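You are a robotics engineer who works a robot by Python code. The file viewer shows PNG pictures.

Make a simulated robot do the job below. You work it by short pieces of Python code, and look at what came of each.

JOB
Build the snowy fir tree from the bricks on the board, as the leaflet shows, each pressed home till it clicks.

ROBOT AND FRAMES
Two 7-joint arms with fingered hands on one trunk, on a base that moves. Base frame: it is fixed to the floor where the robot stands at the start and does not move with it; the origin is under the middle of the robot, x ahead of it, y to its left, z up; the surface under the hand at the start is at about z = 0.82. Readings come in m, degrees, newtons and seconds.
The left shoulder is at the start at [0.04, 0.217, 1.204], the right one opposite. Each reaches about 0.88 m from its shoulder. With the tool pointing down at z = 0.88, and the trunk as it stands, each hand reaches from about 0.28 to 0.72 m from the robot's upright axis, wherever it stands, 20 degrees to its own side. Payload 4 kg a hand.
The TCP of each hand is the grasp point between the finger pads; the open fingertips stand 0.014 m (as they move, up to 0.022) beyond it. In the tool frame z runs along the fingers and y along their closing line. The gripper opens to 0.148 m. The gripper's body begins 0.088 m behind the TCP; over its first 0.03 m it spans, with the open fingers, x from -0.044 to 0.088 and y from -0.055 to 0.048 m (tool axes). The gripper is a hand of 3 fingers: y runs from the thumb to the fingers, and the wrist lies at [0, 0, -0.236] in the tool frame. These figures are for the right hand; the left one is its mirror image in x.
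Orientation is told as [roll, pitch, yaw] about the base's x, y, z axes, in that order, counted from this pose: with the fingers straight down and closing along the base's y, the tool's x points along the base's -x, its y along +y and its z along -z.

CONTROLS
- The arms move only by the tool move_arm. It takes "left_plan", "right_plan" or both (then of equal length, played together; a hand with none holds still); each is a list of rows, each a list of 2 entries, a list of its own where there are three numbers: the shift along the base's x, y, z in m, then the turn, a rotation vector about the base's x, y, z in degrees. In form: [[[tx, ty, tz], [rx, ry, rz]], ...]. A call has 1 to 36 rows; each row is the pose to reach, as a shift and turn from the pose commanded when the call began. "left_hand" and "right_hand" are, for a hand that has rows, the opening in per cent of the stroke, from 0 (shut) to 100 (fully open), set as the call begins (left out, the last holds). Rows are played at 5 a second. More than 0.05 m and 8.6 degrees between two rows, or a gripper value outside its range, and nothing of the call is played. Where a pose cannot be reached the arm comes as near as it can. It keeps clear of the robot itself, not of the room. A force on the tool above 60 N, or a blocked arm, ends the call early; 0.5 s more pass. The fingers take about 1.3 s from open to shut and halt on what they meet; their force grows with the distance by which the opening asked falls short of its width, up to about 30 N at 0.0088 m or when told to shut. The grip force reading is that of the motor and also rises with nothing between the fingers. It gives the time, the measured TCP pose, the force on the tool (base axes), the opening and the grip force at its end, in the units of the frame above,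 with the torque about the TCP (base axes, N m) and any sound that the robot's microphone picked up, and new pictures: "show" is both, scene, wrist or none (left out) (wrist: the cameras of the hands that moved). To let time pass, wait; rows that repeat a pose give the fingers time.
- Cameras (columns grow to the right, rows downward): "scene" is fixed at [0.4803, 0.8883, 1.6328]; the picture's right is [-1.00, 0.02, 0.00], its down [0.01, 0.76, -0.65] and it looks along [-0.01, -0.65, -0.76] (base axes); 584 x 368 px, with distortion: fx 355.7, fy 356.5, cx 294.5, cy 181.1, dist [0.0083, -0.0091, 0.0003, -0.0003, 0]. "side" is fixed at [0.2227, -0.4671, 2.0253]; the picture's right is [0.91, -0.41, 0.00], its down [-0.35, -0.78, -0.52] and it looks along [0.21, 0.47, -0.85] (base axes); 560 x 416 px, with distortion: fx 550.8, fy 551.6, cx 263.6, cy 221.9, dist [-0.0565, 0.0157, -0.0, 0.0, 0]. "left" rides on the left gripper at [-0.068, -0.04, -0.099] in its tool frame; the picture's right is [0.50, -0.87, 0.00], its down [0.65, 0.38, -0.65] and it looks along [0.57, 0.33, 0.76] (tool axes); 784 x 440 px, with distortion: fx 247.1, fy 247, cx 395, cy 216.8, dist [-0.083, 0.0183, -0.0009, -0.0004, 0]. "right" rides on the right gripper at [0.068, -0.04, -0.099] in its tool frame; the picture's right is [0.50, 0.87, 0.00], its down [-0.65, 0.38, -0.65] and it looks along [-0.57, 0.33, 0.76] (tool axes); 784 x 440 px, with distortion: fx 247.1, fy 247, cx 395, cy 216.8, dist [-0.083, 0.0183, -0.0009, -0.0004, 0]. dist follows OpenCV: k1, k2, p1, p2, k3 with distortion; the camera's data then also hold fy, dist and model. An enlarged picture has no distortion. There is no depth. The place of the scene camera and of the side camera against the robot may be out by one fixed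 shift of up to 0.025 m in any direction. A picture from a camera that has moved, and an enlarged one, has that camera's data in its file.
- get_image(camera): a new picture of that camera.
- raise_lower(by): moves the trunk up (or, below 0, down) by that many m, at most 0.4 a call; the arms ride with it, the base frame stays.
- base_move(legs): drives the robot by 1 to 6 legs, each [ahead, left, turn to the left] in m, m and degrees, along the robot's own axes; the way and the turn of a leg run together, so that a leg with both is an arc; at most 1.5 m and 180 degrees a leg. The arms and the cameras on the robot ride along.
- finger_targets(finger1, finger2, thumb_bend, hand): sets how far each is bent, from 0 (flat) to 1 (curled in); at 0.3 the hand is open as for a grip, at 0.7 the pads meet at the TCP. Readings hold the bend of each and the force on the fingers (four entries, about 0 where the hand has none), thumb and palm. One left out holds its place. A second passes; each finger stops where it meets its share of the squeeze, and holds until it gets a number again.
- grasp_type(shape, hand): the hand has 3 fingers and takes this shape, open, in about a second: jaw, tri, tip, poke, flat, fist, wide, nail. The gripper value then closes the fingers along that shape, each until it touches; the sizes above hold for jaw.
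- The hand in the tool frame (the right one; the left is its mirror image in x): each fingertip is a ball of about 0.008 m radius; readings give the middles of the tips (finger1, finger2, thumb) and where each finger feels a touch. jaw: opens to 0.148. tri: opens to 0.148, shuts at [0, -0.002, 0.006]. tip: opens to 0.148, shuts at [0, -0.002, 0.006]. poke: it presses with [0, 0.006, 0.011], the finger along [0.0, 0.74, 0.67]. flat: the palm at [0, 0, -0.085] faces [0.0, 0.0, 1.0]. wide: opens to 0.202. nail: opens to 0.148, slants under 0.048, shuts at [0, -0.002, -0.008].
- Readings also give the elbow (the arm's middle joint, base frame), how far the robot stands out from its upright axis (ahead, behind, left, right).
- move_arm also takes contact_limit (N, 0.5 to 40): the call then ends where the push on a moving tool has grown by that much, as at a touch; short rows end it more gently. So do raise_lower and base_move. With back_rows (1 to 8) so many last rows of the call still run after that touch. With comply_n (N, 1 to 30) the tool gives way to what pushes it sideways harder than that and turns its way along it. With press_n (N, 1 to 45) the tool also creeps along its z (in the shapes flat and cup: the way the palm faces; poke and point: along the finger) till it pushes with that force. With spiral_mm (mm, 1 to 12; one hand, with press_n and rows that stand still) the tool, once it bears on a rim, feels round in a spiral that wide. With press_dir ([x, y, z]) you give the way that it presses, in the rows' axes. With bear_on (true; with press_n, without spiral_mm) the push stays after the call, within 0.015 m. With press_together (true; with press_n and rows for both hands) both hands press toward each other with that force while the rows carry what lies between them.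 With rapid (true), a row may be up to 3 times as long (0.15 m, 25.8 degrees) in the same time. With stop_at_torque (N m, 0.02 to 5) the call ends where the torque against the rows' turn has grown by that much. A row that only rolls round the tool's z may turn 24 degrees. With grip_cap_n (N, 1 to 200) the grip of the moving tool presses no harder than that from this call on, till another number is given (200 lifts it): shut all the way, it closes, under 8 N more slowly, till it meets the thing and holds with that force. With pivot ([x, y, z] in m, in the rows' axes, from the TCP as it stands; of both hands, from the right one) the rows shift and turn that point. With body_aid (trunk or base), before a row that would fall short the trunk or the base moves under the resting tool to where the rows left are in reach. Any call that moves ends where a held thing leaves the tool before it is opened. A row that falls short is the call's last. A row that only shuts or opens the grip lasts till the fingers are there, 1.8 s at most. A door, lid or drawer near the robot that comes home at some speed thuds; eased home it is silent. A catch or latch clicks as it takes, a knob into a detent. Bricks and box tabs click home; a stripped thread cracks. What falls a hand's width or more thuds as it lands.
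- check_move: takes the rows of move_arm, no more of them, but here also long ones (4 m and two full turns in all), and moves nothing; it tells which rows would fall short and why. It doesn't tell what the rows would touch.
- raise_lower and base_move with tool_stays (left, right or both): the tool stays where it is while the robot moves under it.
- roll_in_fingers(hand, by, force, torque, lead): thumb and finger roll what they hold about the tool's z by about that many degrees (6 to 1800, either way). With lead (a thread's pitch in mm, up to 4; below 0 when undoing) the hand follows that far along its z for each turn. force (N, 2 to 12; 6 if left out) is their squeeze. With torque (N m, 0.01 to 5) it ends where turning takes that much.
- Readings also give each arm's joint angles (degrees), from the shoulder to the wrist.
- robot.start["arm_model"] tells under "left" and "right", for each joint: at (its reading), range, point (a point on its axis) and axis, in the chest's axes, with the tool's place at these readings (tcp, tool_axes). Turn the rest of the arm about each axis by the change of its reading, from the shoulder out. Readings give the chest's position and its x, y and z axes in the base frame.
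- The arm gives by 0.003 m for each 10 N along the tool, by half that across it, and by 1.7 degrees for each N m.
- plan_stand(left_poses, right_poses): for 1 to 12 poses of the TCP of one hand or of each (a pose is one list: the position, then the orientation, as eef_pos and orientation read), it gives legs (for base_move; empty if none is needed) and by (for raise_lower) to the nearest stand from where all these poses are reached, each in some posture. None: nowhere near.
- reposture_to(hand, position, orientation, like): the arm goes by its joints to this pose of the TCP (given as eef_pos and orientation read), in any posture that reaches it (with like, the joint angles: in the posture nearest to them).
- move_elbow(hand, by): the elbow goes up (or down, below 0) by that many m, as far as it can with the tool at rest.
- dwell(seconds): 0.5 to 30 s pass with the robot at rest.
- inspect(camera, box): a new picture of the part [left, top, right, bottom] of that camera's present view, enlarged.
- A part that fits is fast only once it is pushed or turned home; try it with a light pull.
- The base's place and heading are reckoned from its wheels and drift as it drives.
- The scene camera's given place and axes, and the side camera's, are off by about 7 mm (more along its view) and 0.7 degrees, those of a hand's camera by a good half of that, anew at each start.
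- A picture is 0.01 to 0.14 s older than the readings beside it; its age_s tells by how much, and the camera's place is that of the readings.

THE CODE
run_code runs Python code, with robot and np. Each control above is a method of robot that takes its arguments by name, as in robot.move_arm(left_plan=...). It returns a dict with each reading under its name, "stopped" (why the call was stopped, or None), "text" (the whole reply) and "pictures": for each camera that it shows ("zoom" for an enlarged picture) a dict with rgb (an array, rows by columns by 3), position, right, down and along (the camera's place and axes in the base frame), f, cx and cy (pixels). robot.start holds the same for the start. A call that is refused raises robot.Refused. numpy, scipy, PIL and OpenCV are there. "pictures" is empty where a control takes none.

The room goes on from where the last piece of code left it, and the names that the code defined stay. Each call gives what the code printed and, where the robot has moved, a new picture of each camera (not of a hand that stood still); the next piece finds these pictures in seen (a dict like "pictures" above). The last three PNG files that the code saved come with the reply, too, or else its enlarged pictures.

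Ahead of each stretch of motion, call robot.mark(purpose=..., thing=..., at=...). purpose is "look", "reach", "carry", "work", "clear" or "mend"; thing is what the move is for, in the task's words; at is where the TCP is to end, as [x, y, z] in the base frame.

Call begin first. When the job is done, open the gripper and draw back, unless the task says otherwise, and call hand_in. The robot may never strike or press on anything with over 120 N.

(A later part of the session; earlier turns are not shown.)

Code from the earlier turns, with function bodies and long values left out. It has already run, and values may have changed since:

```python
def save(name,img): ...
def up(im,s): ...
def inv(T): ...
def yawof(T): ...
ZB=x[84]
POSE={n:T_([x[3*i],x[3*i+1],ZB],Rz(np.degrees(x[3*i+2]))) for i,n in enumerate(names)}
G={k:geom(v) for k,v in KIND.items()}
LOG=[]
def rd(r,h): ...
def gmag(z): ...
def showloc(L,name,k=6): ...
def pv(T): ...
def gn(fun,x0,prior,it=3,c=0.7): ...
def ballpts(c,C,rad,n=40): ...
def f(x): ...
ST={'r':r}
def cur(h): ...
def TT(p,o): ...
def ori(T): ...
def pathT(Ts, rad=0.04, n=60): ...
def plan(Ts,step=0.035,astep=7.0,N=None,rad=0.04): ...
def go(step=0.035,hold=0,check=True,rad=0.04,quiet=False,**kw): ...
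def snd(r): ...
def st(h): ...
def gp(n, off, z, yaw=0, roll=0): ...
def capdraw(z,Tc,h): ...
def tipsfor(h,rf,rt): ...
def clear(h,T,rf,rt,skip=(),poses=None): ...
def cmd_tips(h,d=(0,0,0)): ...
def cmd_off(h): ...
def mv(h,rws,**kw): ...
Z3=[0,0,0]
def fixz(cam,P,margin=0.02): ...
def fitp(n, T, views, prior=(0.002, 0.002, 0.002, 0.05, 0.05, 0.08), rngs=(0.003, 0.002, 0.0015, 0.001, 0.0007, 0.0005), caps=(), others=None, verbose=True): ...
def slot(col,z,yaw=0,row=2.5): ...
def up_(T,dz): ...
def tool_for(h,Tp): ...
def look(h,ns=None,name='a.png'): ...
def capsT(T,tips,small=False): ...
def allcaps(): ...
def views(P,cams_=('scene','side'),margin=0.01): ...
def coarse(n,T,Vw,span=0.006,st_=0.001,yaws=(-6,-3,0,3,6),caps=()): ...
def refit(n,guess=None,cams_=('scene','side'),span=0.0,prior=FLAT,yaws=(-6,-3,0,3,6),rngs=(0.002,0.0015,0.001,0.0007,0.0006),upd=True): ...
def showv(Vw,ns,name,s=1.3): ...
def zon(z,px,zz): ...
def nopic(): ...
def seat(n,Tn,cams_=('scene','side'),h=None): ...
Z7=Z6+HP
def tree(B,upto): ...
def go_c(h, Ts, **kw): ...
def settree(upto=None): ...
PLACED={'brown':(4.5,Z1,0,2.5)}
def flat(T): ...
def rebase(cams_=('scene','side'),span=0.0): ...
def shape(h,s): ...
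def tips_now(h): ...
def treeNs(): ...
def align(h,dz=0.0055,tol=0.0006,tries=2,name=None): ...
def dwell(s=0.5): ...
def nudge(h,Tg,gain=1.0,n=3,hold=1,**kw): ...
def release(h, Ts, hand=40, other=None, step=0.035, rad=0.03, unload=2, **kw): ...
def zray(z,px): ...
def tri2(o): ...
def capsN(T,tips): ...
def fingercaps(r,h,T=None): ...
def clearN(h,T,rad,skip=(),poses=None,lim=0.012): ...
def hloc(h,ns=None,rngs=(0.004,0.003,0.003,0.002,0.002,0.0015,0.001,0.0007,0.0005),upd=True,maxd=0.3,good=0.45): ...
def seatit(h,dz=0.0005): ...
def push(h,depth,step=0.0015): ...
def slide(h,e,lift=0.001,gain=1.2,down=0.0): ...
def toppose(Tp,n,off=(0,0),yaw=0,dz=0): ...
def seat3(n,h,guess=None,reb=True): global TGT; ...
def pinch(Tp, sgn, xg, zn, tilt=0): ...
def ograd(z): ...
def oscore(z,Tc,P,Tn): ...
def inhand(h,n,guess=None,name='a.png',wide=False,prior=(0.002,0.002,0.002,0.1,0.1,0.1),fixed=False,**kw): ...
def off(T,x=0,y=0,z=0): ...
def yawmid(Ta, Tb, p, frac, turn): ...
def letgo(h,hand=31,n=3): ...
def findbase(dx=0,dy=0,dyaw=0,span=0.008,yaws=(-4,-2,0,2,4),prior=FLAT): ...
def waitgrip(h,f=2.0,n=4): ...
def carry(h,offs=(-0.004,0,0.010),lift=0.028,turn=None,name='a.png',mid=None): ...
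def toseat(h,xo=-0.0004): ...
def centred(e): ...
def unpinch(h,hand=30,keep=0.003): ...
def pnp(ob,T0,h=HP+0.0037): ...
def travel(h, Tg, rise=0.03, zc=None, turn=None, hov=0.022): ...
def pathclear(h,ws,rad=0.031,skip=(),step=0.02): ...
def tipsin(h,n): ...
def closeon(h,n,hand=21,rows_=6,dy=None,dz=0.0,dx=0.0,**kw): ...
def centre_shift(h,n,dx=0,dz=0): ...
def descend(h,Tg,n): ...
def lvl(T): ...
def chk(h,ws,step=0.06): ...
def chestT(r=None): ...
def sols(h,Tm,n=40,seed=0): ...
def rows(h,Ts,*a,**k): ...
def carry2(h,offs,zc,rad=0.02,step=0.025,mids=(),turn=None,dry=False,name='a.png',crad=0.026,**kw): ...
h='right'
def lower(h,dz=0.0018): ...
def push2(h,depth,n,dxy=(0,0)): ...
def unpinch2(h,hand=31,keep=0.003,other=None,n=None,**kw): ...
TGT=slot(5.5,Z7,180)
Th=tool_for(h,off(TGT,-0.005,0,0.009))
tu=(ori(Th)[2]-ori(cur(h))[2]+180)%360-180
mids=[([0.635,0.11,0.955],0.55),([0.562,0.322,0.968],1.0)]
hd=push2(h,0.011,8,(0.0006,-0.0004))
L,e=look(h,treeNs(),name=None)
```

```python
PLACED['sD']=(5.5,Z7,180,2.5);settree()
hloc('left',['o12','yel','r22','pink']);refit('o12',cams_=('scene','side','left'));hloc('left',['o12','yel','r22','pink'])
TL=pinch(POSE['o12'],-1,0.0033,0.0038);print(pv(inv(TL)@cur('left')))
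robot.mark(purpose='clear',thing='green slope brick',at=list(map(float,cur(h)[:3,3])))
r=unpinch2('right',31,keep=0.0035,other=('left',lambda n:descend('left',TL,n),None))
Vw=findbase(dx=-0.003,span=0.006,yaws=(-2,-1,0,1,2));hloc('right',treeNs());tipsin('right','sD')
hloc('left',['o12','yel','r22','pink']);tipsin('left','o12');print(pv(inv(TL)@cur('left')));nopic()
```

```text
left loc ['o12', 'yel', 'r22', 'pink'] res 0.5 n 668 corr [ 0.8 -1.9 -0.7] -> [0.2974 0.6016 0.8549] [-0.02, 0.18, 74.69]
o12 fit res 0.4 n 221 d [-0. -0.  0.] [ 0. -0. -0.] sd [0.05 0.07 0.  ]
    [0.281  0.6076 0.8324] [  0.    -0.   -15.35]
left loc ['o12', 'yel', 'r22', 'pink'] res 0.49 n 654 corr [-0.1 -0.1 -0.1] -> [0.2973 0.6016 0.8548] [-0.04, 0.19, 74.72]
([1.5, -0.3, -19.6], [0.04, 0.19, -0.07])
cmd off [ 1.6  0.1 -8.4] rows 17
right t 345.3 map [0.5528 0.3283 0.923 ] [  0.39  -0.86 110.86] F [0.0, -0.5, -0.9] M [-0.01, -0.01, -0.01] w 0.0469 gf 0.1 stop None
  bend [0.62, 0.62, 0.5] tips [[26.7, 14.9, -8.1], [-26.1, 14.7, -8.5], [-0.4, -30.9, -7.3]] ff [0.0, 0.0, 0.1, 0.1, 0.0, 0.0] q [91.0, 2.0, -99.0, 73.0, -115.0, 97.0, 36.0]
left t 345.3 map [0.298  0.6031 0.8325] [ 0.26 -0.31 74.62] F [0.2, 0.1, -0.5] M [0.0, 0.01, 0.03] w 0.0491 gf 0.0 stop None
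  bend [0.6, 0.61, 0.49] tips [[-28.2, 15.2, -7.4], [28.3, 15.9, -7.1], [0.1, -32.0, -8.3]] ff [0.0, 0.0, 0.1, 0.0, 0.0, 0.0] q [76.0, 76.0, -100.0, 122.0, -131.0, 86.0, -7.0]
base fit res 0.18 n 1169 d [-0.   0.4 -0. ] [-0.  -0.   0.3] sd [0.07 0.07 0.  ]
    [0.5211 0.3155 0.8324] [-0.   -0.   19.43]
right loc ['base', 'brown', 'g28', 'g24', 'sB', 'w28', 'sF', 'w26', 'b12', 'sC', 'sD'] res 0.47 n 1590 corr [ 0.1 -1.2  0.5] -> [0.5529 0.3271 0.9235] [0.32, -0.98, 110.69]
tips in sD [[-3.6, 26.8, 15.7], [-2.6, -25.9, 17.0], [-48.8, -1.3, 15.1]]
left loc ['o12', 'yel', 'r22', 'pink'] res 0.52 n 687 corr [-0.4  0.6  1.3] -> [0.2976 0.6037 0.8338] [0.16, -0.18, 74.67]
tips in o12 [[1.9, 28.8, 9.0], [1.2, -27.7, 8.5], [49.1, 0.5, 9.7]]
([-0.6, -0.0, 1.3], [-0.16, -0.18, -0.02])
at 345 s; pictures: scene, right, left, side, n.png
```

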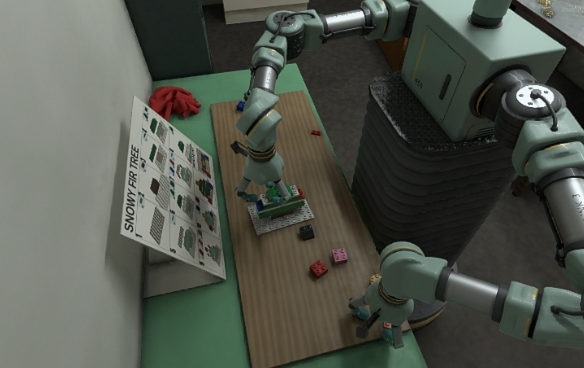

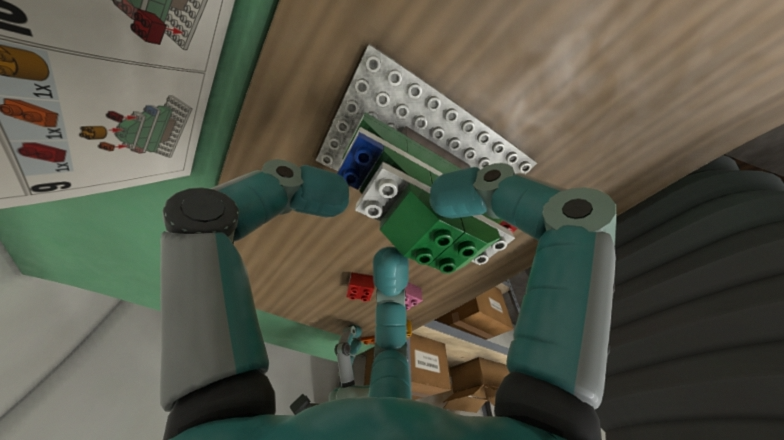

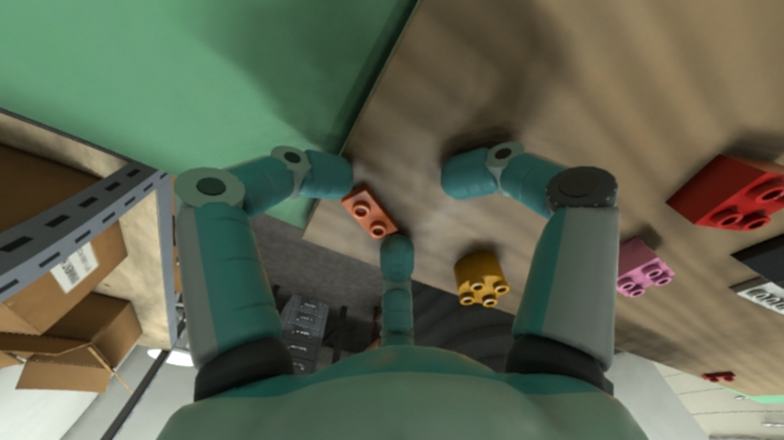

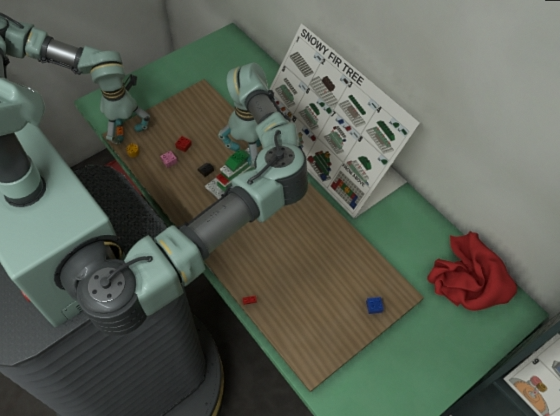

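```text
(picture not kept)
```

```python
a=robot.inspect(camera='side',box=[283,132,373,222])['pictures']['zoom']['rgb']
b=robot.inspect(camera='right',box=[0,20,230,200])['pictures']['zoom']['rgb']
c=robot.inspect(camera='side',box=[322,165,372,218])['pictures']['zoom']['rgb']
print(a.shape,b.shape,c.shape)
save('l1.png',up(a,2));save('l2.png',up(b,2));save('l3.png',up(c,2))
```

```text
(414, 560, 3) (443, 784, 3) (414, 560, 3)
at 345 s; pictures: l1.png, l2.png, l3.png
```

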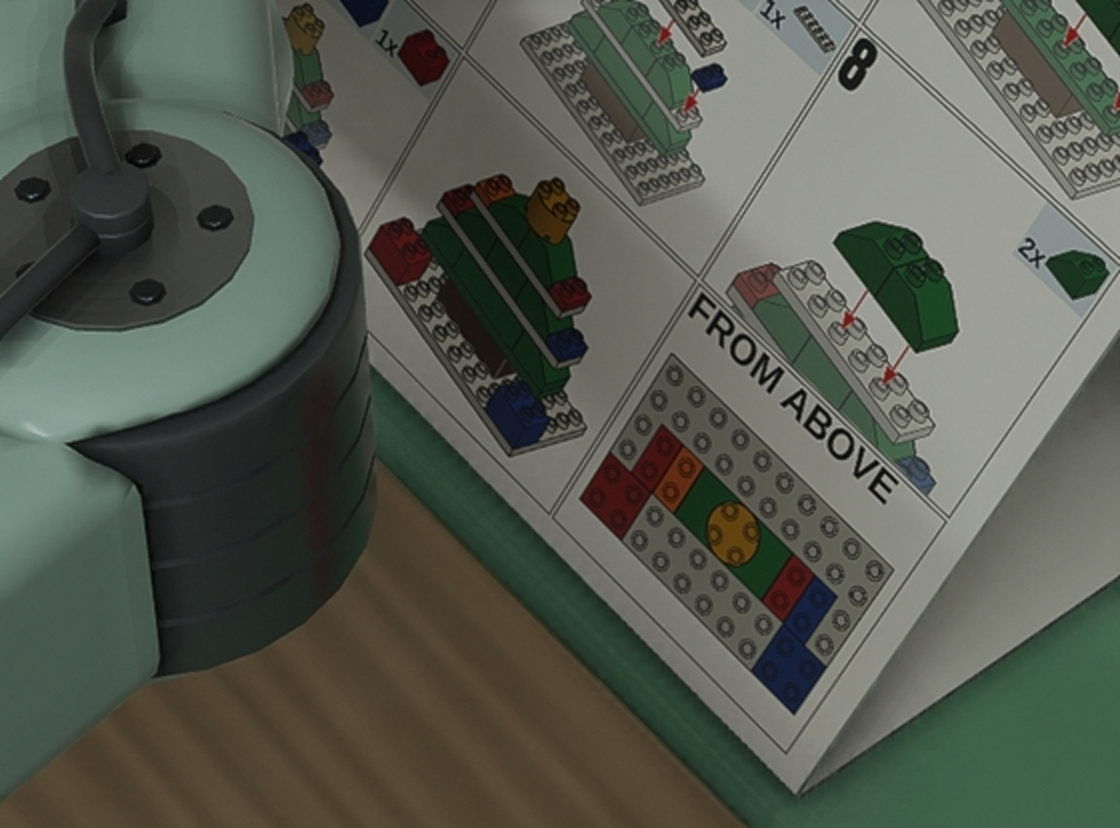

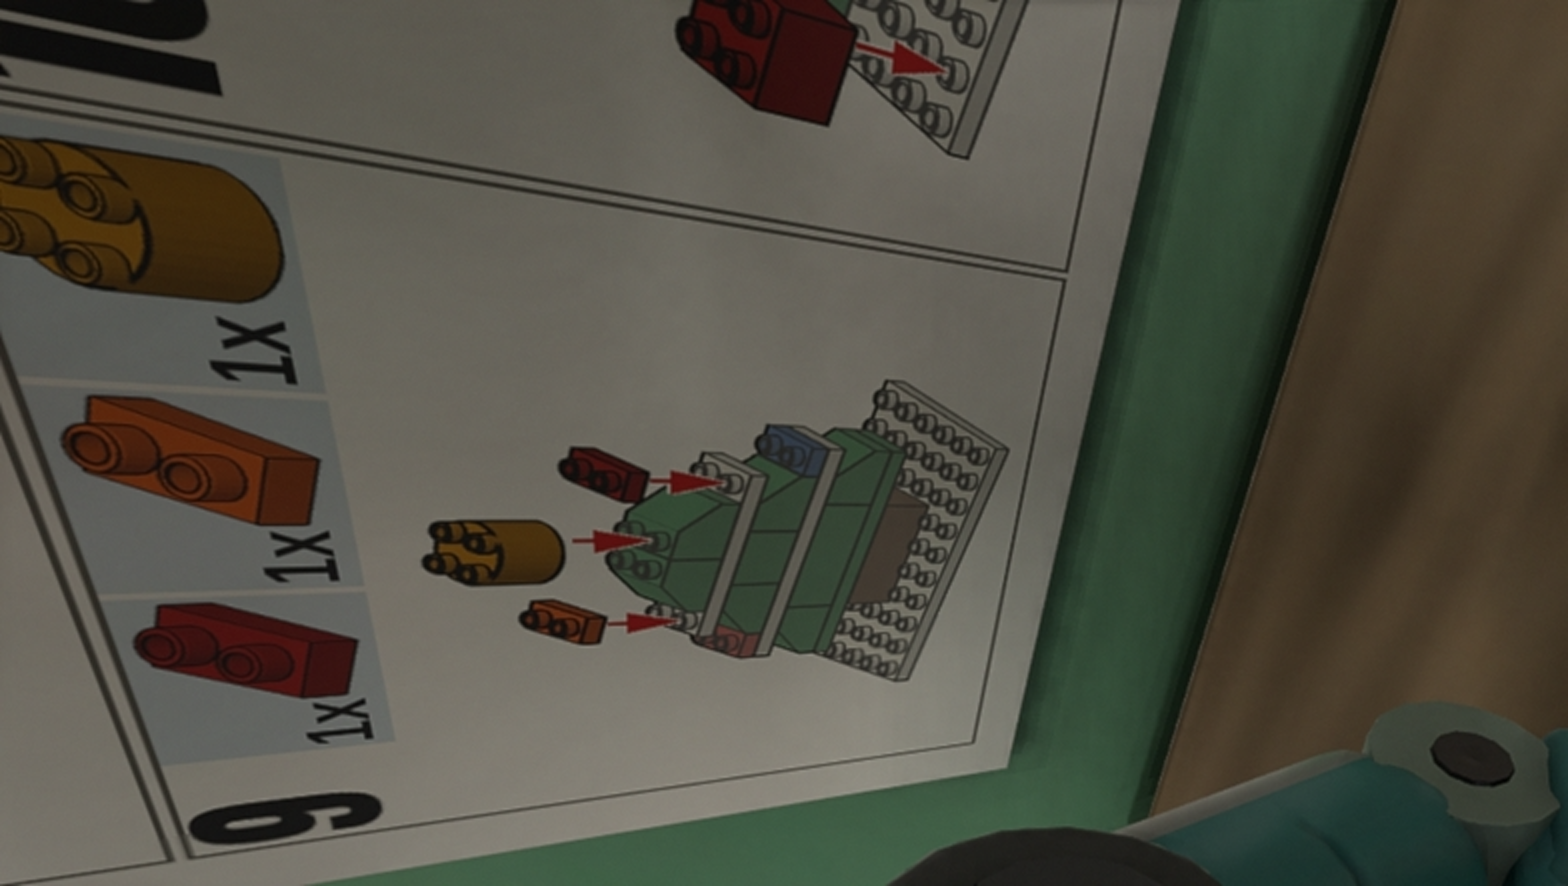

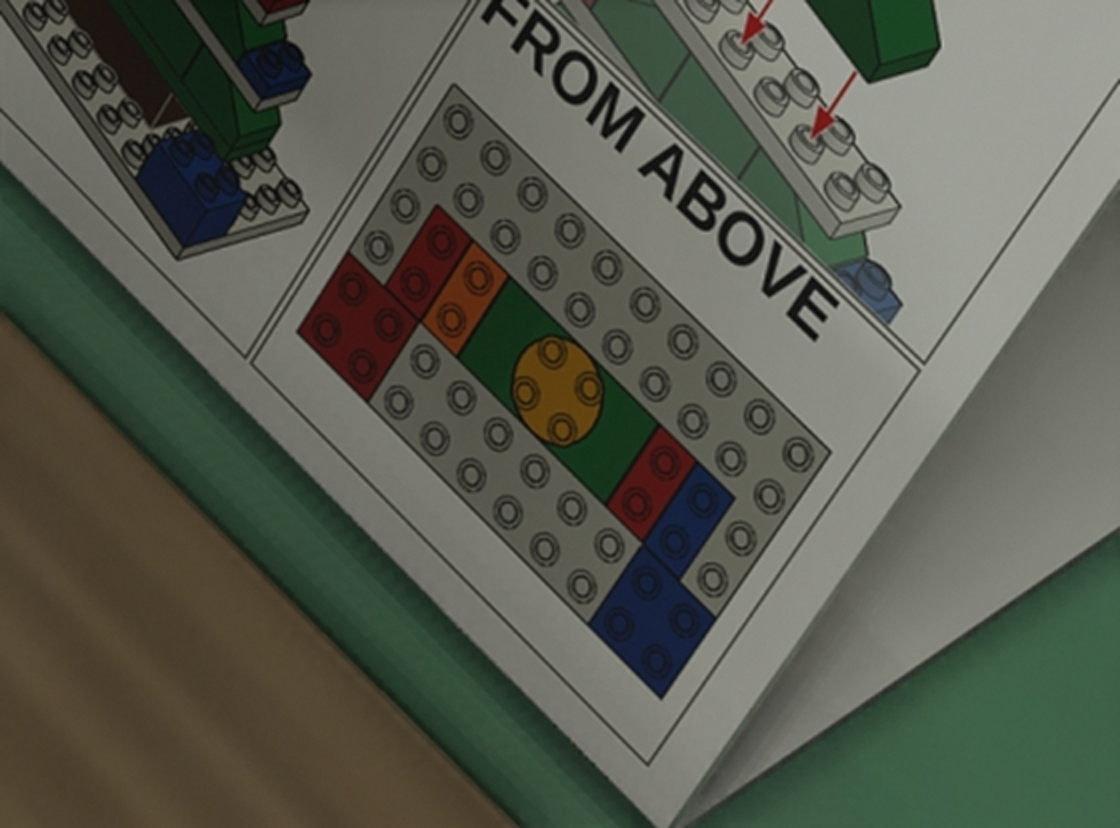

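```python
TG=pinch(POSE['rR'],1,-0.003,0.0038);print(ori(TG),clearN('right',TG,0.031,['rR']))
T0=cur('right');Th=up_(TG,0.02);tu=(ori(Th)[2]-ori(T0)[2]+180)%360-180;print(tu)
T2=lvl(up_(T0,0.042))
ws=[T2,yawmid(T2,Th,[0.50,0.19,0.96],0.35,tu),yawmid(T2,Th,[0.42,0.03,0.89],0.95,tu),Th]
pathclear('right',ws,0.031,step=0.015)
pr_=rows('right',plan([T0]+ws,0.035,rad=0.018));N=len(pr_)
dL=centre_shift('left','o12',dz=0.0012);pl_=[[list(map(float,dL)),Z3]]*N
c=robot.check_move(right_plan=pr_,left_plan=pl_);print(c['text'][:60],N,dL)
if c['text'].startswith('every row'):
    robot.mark(purpose='reach',thing='red and orange 1x2 plates',at=list(map(float,TG[:3,3])))
    r=robot.move_arm(right_plan=pr_,left_plan=pl_,left_hand=21,grip_cap_n=200);ST['r']=r;LOG.append(r);st('left');st('right');snd(r)
    rebase();hloc('left',['yel','r22','pink'])
    im=inhand('left','o12',POSE['o12'],name='a.png',wide=True)
```

```text
[ -0.     0.   165.67] []
54.97999999999999
   [0.553 0.327 0.931] 111 [('sD', 3.8, 0)]
every row is in reach
left fingertips at the last pose, as n 14 [-0.00015084 -0.00052631  0.00119885]
left t 349.5 map [0.2988 0.6028 0.8359] [ 0.16 -0.18 74.67] F [0.6, 1.3, -0.1] M [0.04, 0.02, 0.02] w 0.032 gf 0.1 stop None
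  bend [0.65, 0.66, 0.55] tips [[-22.4, 12.0, -7.4], [22.2, 10.8, -6.9], [-0.5, -24.0, -9.2]] ff [7.6, 7.6, 0.1, 0.1, 0.0, 0.0] q [76.0, 76.0, -100.0, 122.0, -131.0, 86.0, -7.0]
right t 349.5 map [0.4139 0.0097 0.8548] [  0.05  -0.16 165.69] F [-0.3, 0.1, -0.2] M [-0.02, -0.02, -0.03] w 0.0474 gf 0.0 stop None
  bend [0.62, 0.62, 0.5] tips [[26.8, 14.7, -7.8], [-26.6, 14.9, -8.4], [-0.4, -30.9, -7.3]] ff [0.0, 0.0, 0.0, 0.0, 0.0, 0.0] q [91.0, 49.0, -118.0, 140.0, -137.0, 86.0, 9.0]
  >> left_touch [[-0.0166, 0.0127, 0.0001], [0.0152, 0.0125, 0.0002], None]
base fit res 0.2 n 1682 d [-0.  -0.1 -0. ] [-0. -0. -0.] sd [0.05 0.06 0.  ]
    [0.5212 0.3154 0.8324] [-0.   -0.   19.43]
left loc ['yel', 'r22', 'pink'] res 0.49 n 577 corr [-1.8 -0.3 -0. ] -> [0.297  0.6025 0.8359] [0.15, -0.17, 74.72]
  held o12 res 0.68 inl 50 / 96 tool [ 0.4 14.8 -2.9] [ -0.   -2.4 -90.2] map [0.2828 0.6069 0.8331] [  0.2  -2.2 -15.5]
at 350 s; pictures: scene, right, left, side, a.png
```

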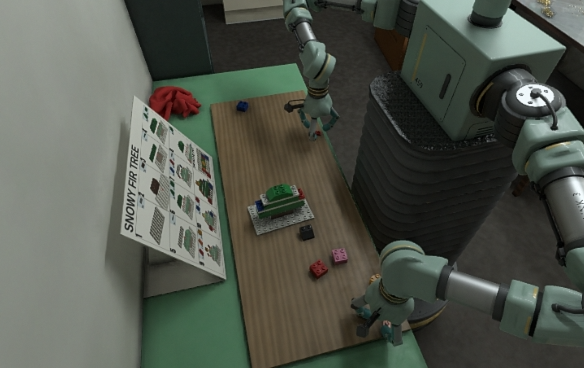

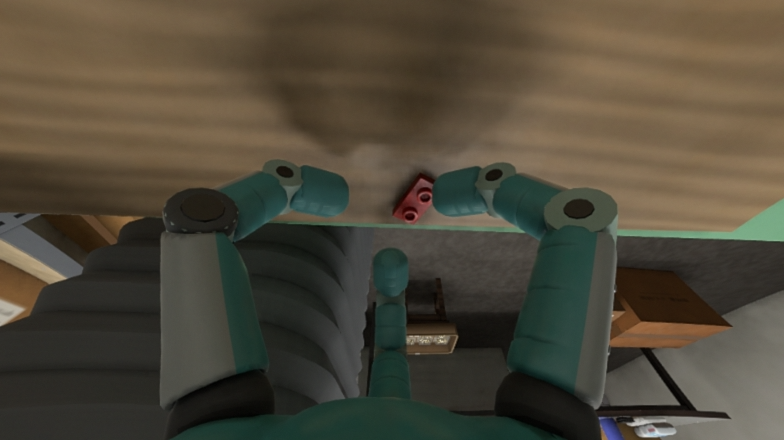

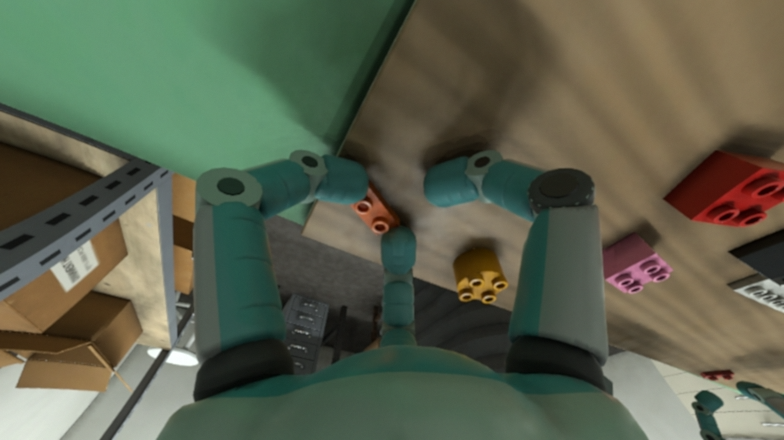

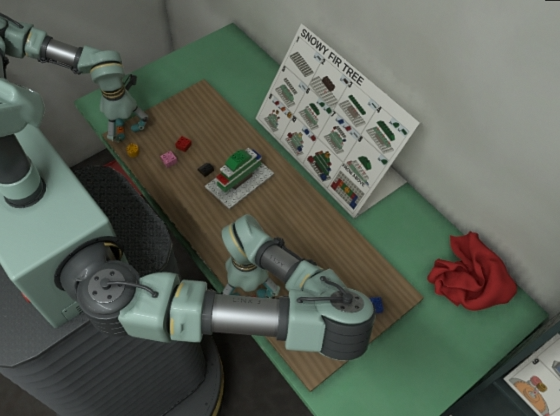

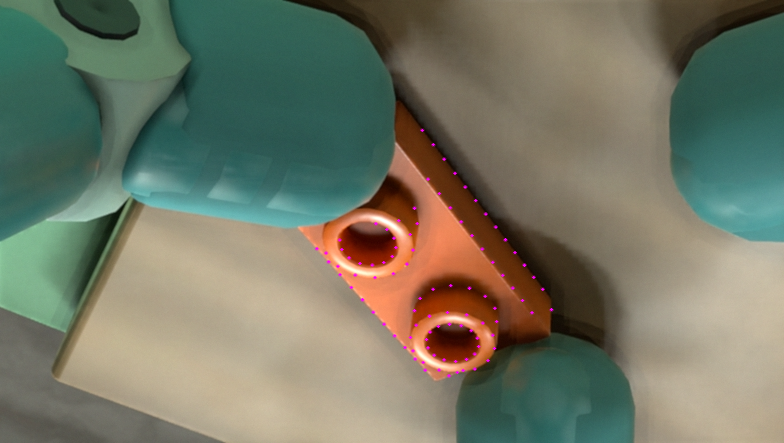

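```python
h='left';TGT=slot(2,Z7,180)
Th=tool_for(h,off(TGT,0.004,0,0.009));tu=(ori(Th)[2]-ori(cur(h))[2]+180)%360-180;print(tu,Th[:3,3])
mids=[([0.37,0.47,0.945],0.5),([0.455,0.305,0.958],1.0)]
carry2(h,(0.004,0,0.009),0.885,mids=mids,rad=0.025,dry=True)
```

```text
-145.06 [0.4654608  0.29618987 0.92681092]
path {'sC': (7.3, (0,), [0.465, 0.296, 0.927]), 'w26': (11.0, (0,), [0.465, 0.296, 0.927])}
seat [  2.38  -0.02 -70.34] [('w26', 3.5, 0), ('sA', 10.5, 0), ('sC', 3.7, 0)]
at 350 s; pictures: none, as the robot has not moved
```

```python
robot.mark(purpose='carry',thing='orange 1x2 plate',at=list(map(float,tool_for(h,TGT)[:3,3])))
L,e=carry2(h,(0.004,0,0.009),0.885,mids=mids,rad=0.025,step=0.035,name='b.png')
```

```text
path {'sC': (7.3, (0,), [0.465, 0.296, 0.927]), 'w26': (11.0, (0,), [0.465, 0.296, 0.927])}
seat [  2.38  -0.02 -70.34] [('w26', 3.5, 0), ('sA', 10.5, 0), ('sC', 3.7, 0)]
left t 356.4 map [0.4655 0.2973 0.9253] [  2.25  -0.09 -70.38] F [-0.6, 0.4, -0.6] M [-0.03, 0.0, 0.02] w 0.0323 gf 0.1 stop None
  bend [0.65, 0.65, 0.55] tips [[-22.4, 12.0, -7.4], [21.6, 12.3, -7.7], [-0.5, -24.0, -9.2]] ff [21.4, 21.4, 0.1, 0.0, 0.0, 0.1] q [96.0, 21.0, -105.0, 112.0, -119.0, 91.0, -112.0]
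  err ([0.1, 1.1, -1.5], [-0.12, 0.1, -0.04])
  >> left_touch [[-0.0157, 0.0136, 0.0003], [0.0154, 0.0137, -0.0005], None]
left loc ['base', 'brown', 'g28', 'sE', 'w28', 'rL', 'w26', 'sC', 'sD'] res 0.44 n 1169 corr [-0.1 -1.  -0.9] -> [0.4655 0.2963 0.9244] [2.18, 0.21, -70.55]
  held o12 res 0.24 inl 82 / 93 tool [ 0.4 15.6 -2.8] [ -0.1  -1.8 -90.8] map [0.4804 0.3011 0.9221] [  -0.4    0.4 -161.4]
  vs target ([3.2, -0.1, 6.6], [-0.37, 0.37, -0.8])
at 356 s; pictures: scene, left, side, b.png
```

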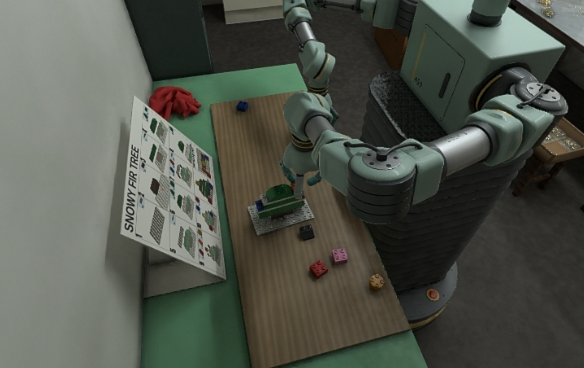

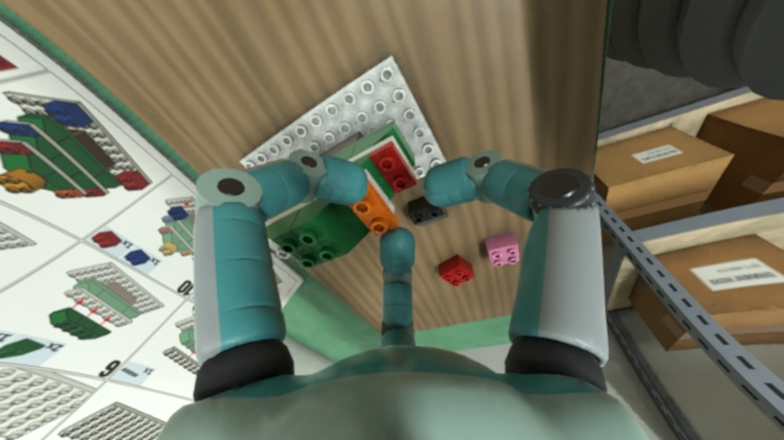

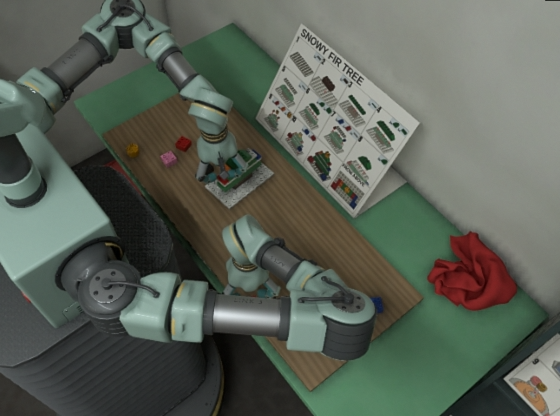

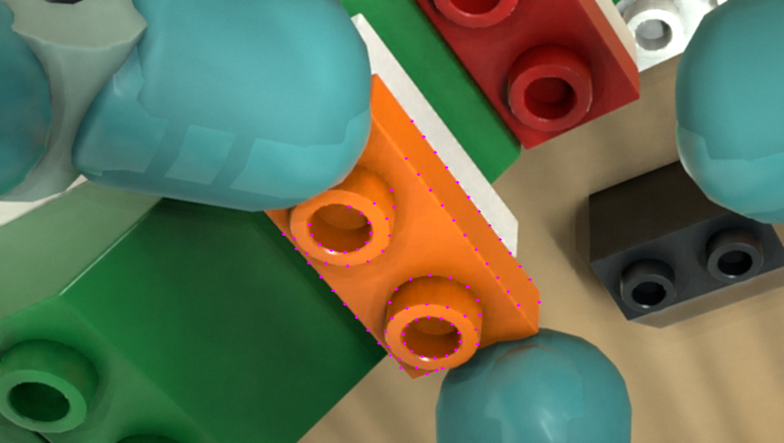

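```python
e=toseat(h,xo=0.0004);print(centred(e));nopic()
```

```text
nudge [ 2.8  0.7 -0.7] [-0.48  0.23  0.8 ] F [0.4, 1.2, 1.0] ff [24.0, 24.1, 0.1, 0.1, 0.0, 0.1] None None
left loc ['base', 'brown', 'g28', 'sE', 'w28', 'rL', 'w26', 'sC', 'sD'] res 0.44 n 1190 corr [-0.9  1.  -0.3] -> [0.4678 0.2972 0.924 ] [1.94, 0.02, -69.65]
  held o12 res 0.22 inl 80 / 90 tool [ 0.4 15.5 -2.8] [ -0.1  -1.9 -90.5] map [0.4826 0.3023 0.9218] [  -0.1   -0.  -160.1]
  vs target ([0.7, -0.5, 6.2], [-0.1, -0.01, 0.43])
nudge [ 0.8 -0.1 -4.7] [-0.09 -0.04 -0.43] F [-1.8, -0.2, 2.6] ff [28.2, 28.3, 0.0, 0.0, 0.1, 0.0] None None
left loc ['base', 'brown', 'g28', 'sE', 'w28', 'rL', 'w26', 'sC', 'sD'] res 0.44 n 1130 corr [2.  0.1 0.2] -> [0.469  0.2968 0.921 ] [1.92, 0.04, -69.95]
  held o12 res 0.24 inl 83 / 93 tool [ 0.2 15.2 -2.4] [  1.3  -1.4 -91.4] map [0.4835 0.3019 0.9191] [   1.2    0.5 -161.4]
  vs target ([0.0, 0.2, 3.5], [1.18, 0.49, -0.81])
True
at 359 s; pictures: scene, left, side, n.png
```

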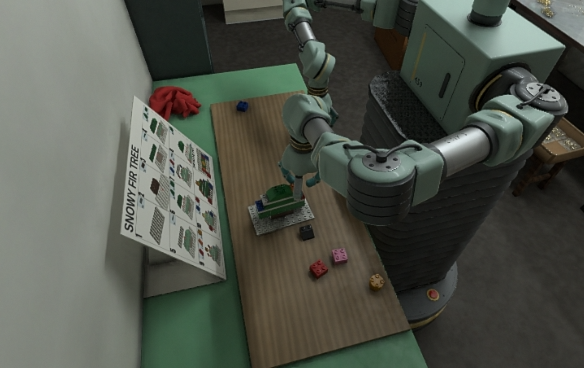

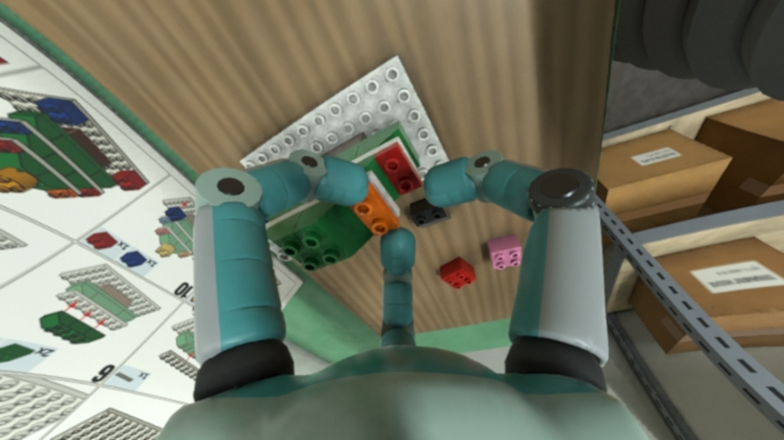

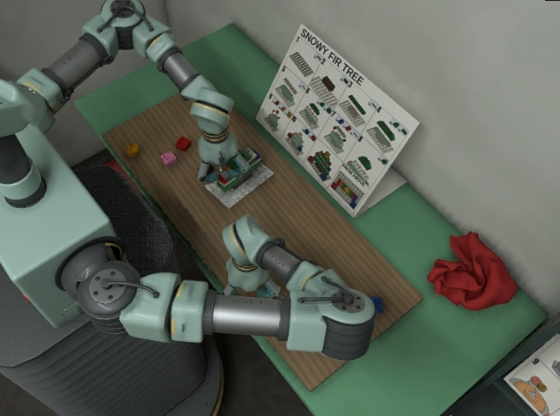

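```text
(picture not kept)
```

```python
robot.mark(purpose='work',thing='orange 1x2 plate',at=list(map(float,tool_for(h,TGT)[:3,3])))
hd=push2(h,0.0078,6,(-0.0005,0));print(hd)
L,e=look(h,treeNs(),name='a.png')
```

```text
left t 360.7 map [0.4691 0.2971 0.9173] [  2.32   0.04 -69.95] F [-0.3, -0.5, 12.0] M [0.05, -0.13, 0.0] w 0.0326 gf 0.1 stop None
  bend [0.66, 0.66, 0.55] tips [[-22.2, 11.8, -8.1], [21.6, 12.3, -7.7], [-0.5, -24.0, -9.2]] ff [32.6, 33.3, 0.0, 0.0, 0.0, 0.0] q [95.0, 21.0, -106.0, 111.0, -120.0, 90.0, -112.0]
  >> left_touch [[-0.016, 0.013, -0.0002], [0.0158, 0.014, -0.0008], None]
  >> heard click
click
left loc ['base', 'brown', 'g28', 'sE', 'w28', 'rL', 'w26', 'sC', 'sD'] res 0.44 n 1130 corr [-0.2 -0.3 -0.1] -> [0.469  0.2968 0.9172] [2.28, -0.05, -69.9]
  held o12 res 0.23 inl 82 / 92 tool [ 0.2 15.3 -2.1] [  0.3  -1.8 -91.4] map [0.4834 0.3019 0.9157] [   0.3    0.5 -161.3]
  vs target ([0.1, 0.2, 0.2], [0.3, 0.5, -0.69])
at 361 s; pictures: scene, left, side, a.png
```

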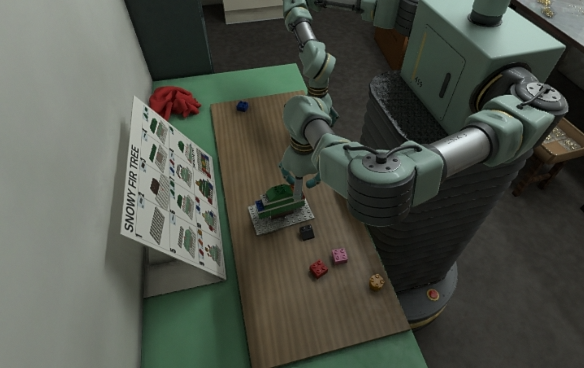

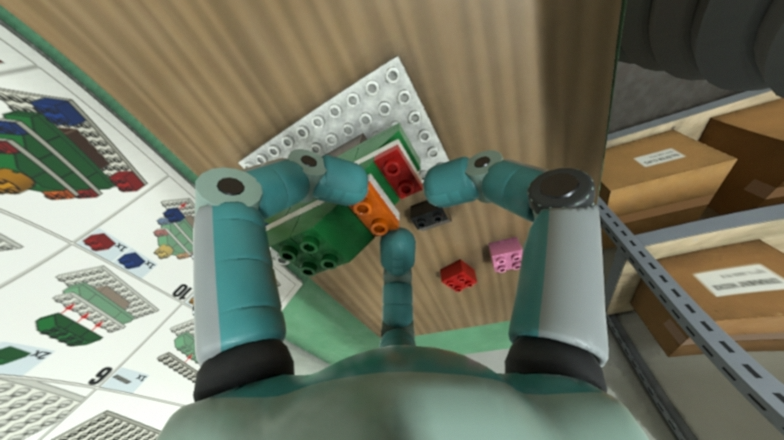

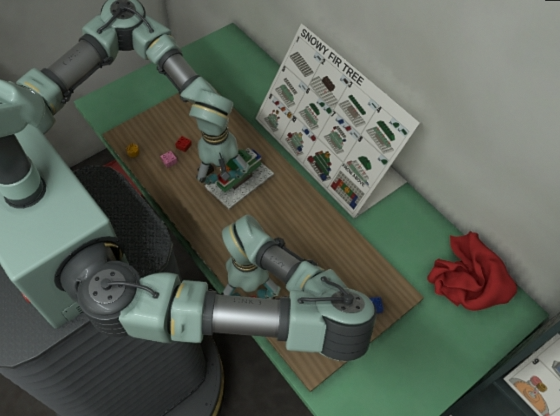

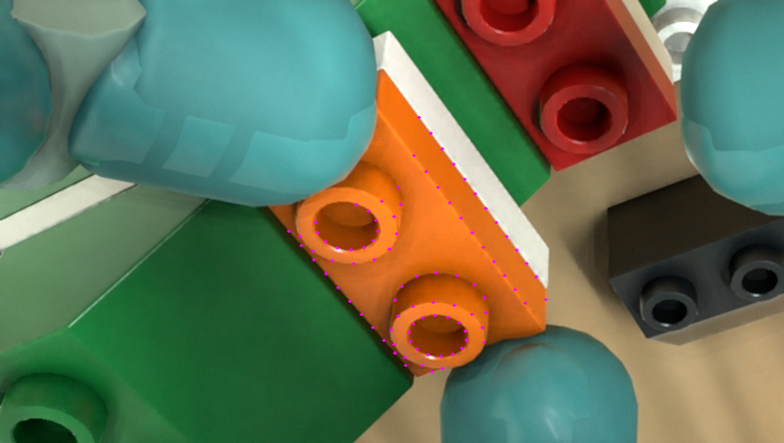

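```python
PLACED['o12']=(2,Z7,180,2.5);settree()
hloc('right',['rR','b22'])
TR=pinch(POSE['rR'],1,-0.003,0.0042);print(pv(inv(TR)@cur('right')))
robot.mark(purpose='clear',thing='orange 1x2 plate',at=list(map(float,cur('left')[:3,3])))
r=unpinch2('left',31,keep=0.002,other=('right',lambda n:descend('right',TR,n),None))
Vw=findbase(dx=0.003,span=0.006,yaws=(-2,-1,0,1,2));hloc('left',treeNs());tipsin('left','o12')
hloc('right',['rR']);tipsin('right','rR');print(pv(inv(TR)@cur('right')));nopic()
```

```text
right loc ['rR'] res 0.92 n 120 corr [-2.7  1.6  1.3] -> [0.4122 0.0102 0.8564] [-0.03, -0.27, 165.63]
([-0.3, 0.1, -20.8], [0.03, -0.27, 0.04])
cmd off [-0.5  1.  -6. ] rows 18
left t 365.7 map [0.4677 0.297  0.9159] [  1.88   0.15 -69.8 ] F [0.3, -1.3, -0.4] M [0.01, -0.01, -0.01] w 0.0476 gf 0.2 stop None
  bend [0.62, 0.61, 0.5] tips [[-25.3, 16.4, -9.4], [27.1, 16.4, -7.5], [0.9, -30.4, -8.1]] ff [0.0, 0.0, 0.0, 0.0, 0.1, 0.0] q [95.0, 21.0, -106.0, 111.0, -120.0, 90.0, -112.0]
right t 365.7 map [0.4106 0.0117 0.8372] [ -0.13  -0.07 165.63] F [-0.8, 0.2, -0.3] M [0.02, 0.0, -0.02] w 0.0474 gf 0.1 stop None
  bend [0.62, 0.62, 0.5] tips [[26.8, 14.7, -7.8], [-26.6, 14.9, -8.4], [-0.4, -30.9, -7.3]] ff [0.0, 0.0, 0.0, 0.0, 0.1, 0.0] q [87.0, 48.0, -119.0, 139.0, -141.0, 85.0, 10.0]
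base fit res 0.2 n 1633 d [-0.  0. -0.] [-0.  -0.   0.4] sd [0.06 0.06 0.  ]
    [0.5217 0.3167 0.8324] [-0.  -0.  19.8]
left loc ['base', 'brown', 'g28', 'sE', 'w28', 'rL', 'w26', 'sC', 'sD', 'o12'] res 0.4 n 1277 corr [-0.1  0.2 -0.4] -> [0.4677 0.2973 0.9155] [1.87, 0.06, -70.12]
tips in o12 [[1.4, 25.3, 9.8], [1.4, -27.1, 8.0], [48.1, -0.9, 7.0]]
right loc ['rR'] res 0.73 n 108 corr [ 0.8 -0.6 -2. ] -> [0.4114 0.011  0.8352] [-0.12, -0.05, 165.62]
tips in rR [[-2.5, 25.5, 10.6], [-2.3, -27.9, 11.2], [-48.1, -1.7, 10.2]]
([-1.3, -0.5, 0.4], [0.12, -0.05, 0.06])
at 366 s; pictures: scene, right, left, side, n.png
```

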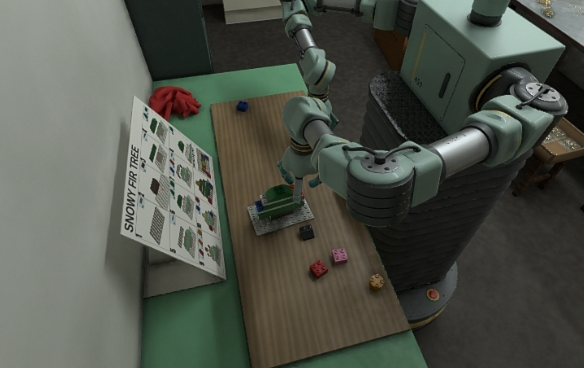

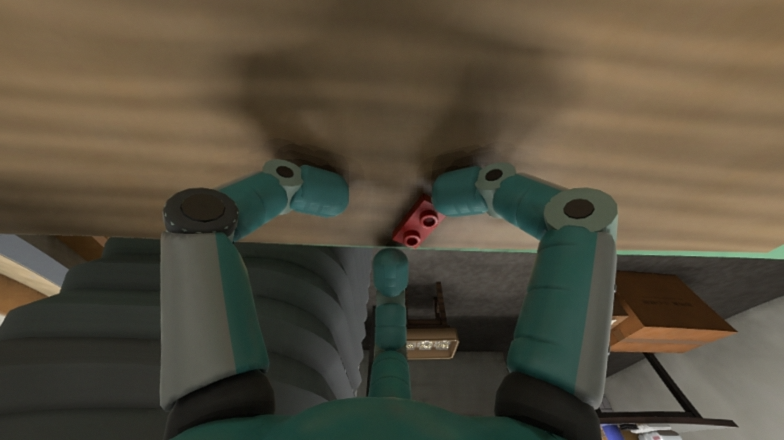

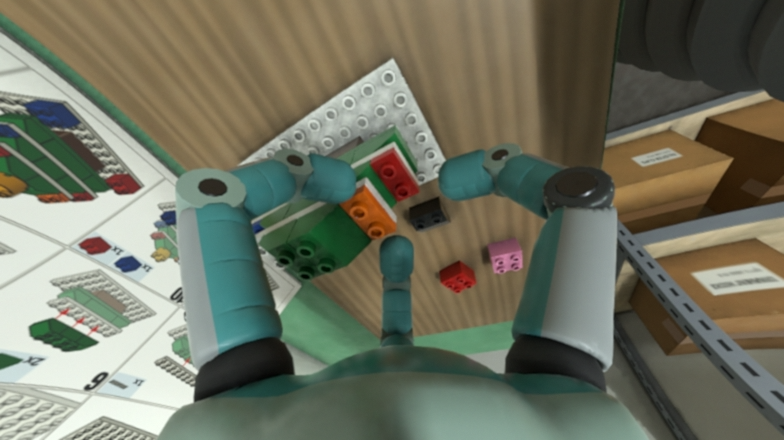

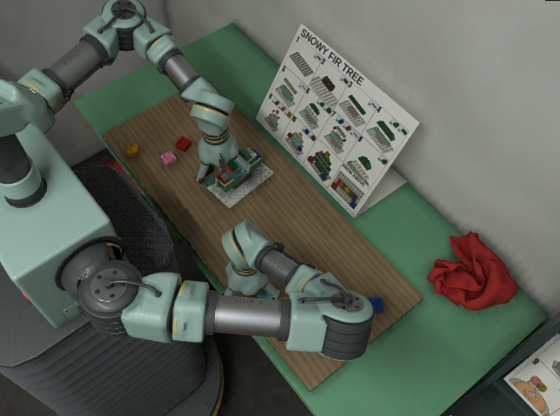

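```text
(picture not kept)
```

```python
for i in range(2):
    Vw,_=refit('rR',cams_=('scene','side','right'),prior=(0.001,0.001,1e-5,1e-5,1e-5,0.05));hloc('right',['rR'])
tipsin('right','rR');showv(Vw,['rR'],'a.png',1.0)
refit('yel');print(G['yel']['a'],G['yel']['h'],G['yel']['studs'])
TL=gp('yel',(0,0),ZB+0.0145,yaw=-20-yawof(POSE['yel']));print(ori(TL),clearN('left',TL,0.031,['yel']))
T0=cur('left');Th=up_(TL,0.024);tu=ori(Th)[2]-ori(T0)[2]
T1=up_(T0,0.02);T1[:3,3]-=0.002*POSE['base'][:3,0];T2=lvl(up_(T1,0.018));T2[:3,3]-=0.01*POSE['base'][:3,0]
wl=[T1,T2,yawmid(T2,Th,[0.39,0.39,0.95],0.4,tu),yawmid(T2,Th,[0.305,0.51,0.90],0.95,tu),Th]
pathclear('left',wl,0.031,step=0.012)
print(robot.check_move(left_plan=rows('left',plan([T0]+wl,0.03,rad=0.018)))['text'])
```

```text
rR fit res 0.75 n 183 d [-0.  0.  0.] [-0.   0.   0.2] sd [0.04 0.06 0.01]
    [ 0.4084 -0.006   0.8324] [  -0.      0.   -104.13]
right loc ['rR'] res 0.79 n 116 corr [ 0.1 -0.   0.1] -> [0.4115 0.011  0.8353] [-0.1, -0.04, 165.63]
rR fit res 0.74 n 181 d [0. 0. 0.] [-0.  0. -0.] sd [0.04 0.06 0.01]
    [ 0.4084 -0.006   0.8324] [  -0.      0.   -104.14]
right loc ['rR'] res 0.81 n 116 corr [ 0. -0.  0.] -> [0.4115 0.011  0.8353] [-0.08, -0.03, 165.64]
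tips in rR [[-2.4, 25.6, 10.7], [-2.4, -27.8, 11.3], [-48.1, -1.4, 10.3]]
yel fit res 0.29 n 411 d [-0.  0.  0.] [ 0. -0. -0.] sd [0.11 0.1  0.  ]
    [0.2934 0.5223 0.8324] [ 0.   -0.   33.37]
0.015744393394635844 0.01873451653258355 [[-0.008 -0.008]
 [-0.008  0.008]
 [ 0.008 -0.008]
 [ 0.008  0.008]]
[  0.   0. -20.] []
   [0.467 0.297 0.922] -70 [('w26', 9.7, 0), ('sC', 7.2, 0), ('o12', 5.9, 0)]
   [0.465 0.296 0.933] -70 [('sC', 10.1, 0)]
every row is in reach
left fingertips at the last pose, as now bent (base frame): [[0.323, 0.529, 0.88], [0.273, 0.547, 0.879], [0.282, 0.494, 0.879]]
at 366 s; pictures: scene, side, a.png
```

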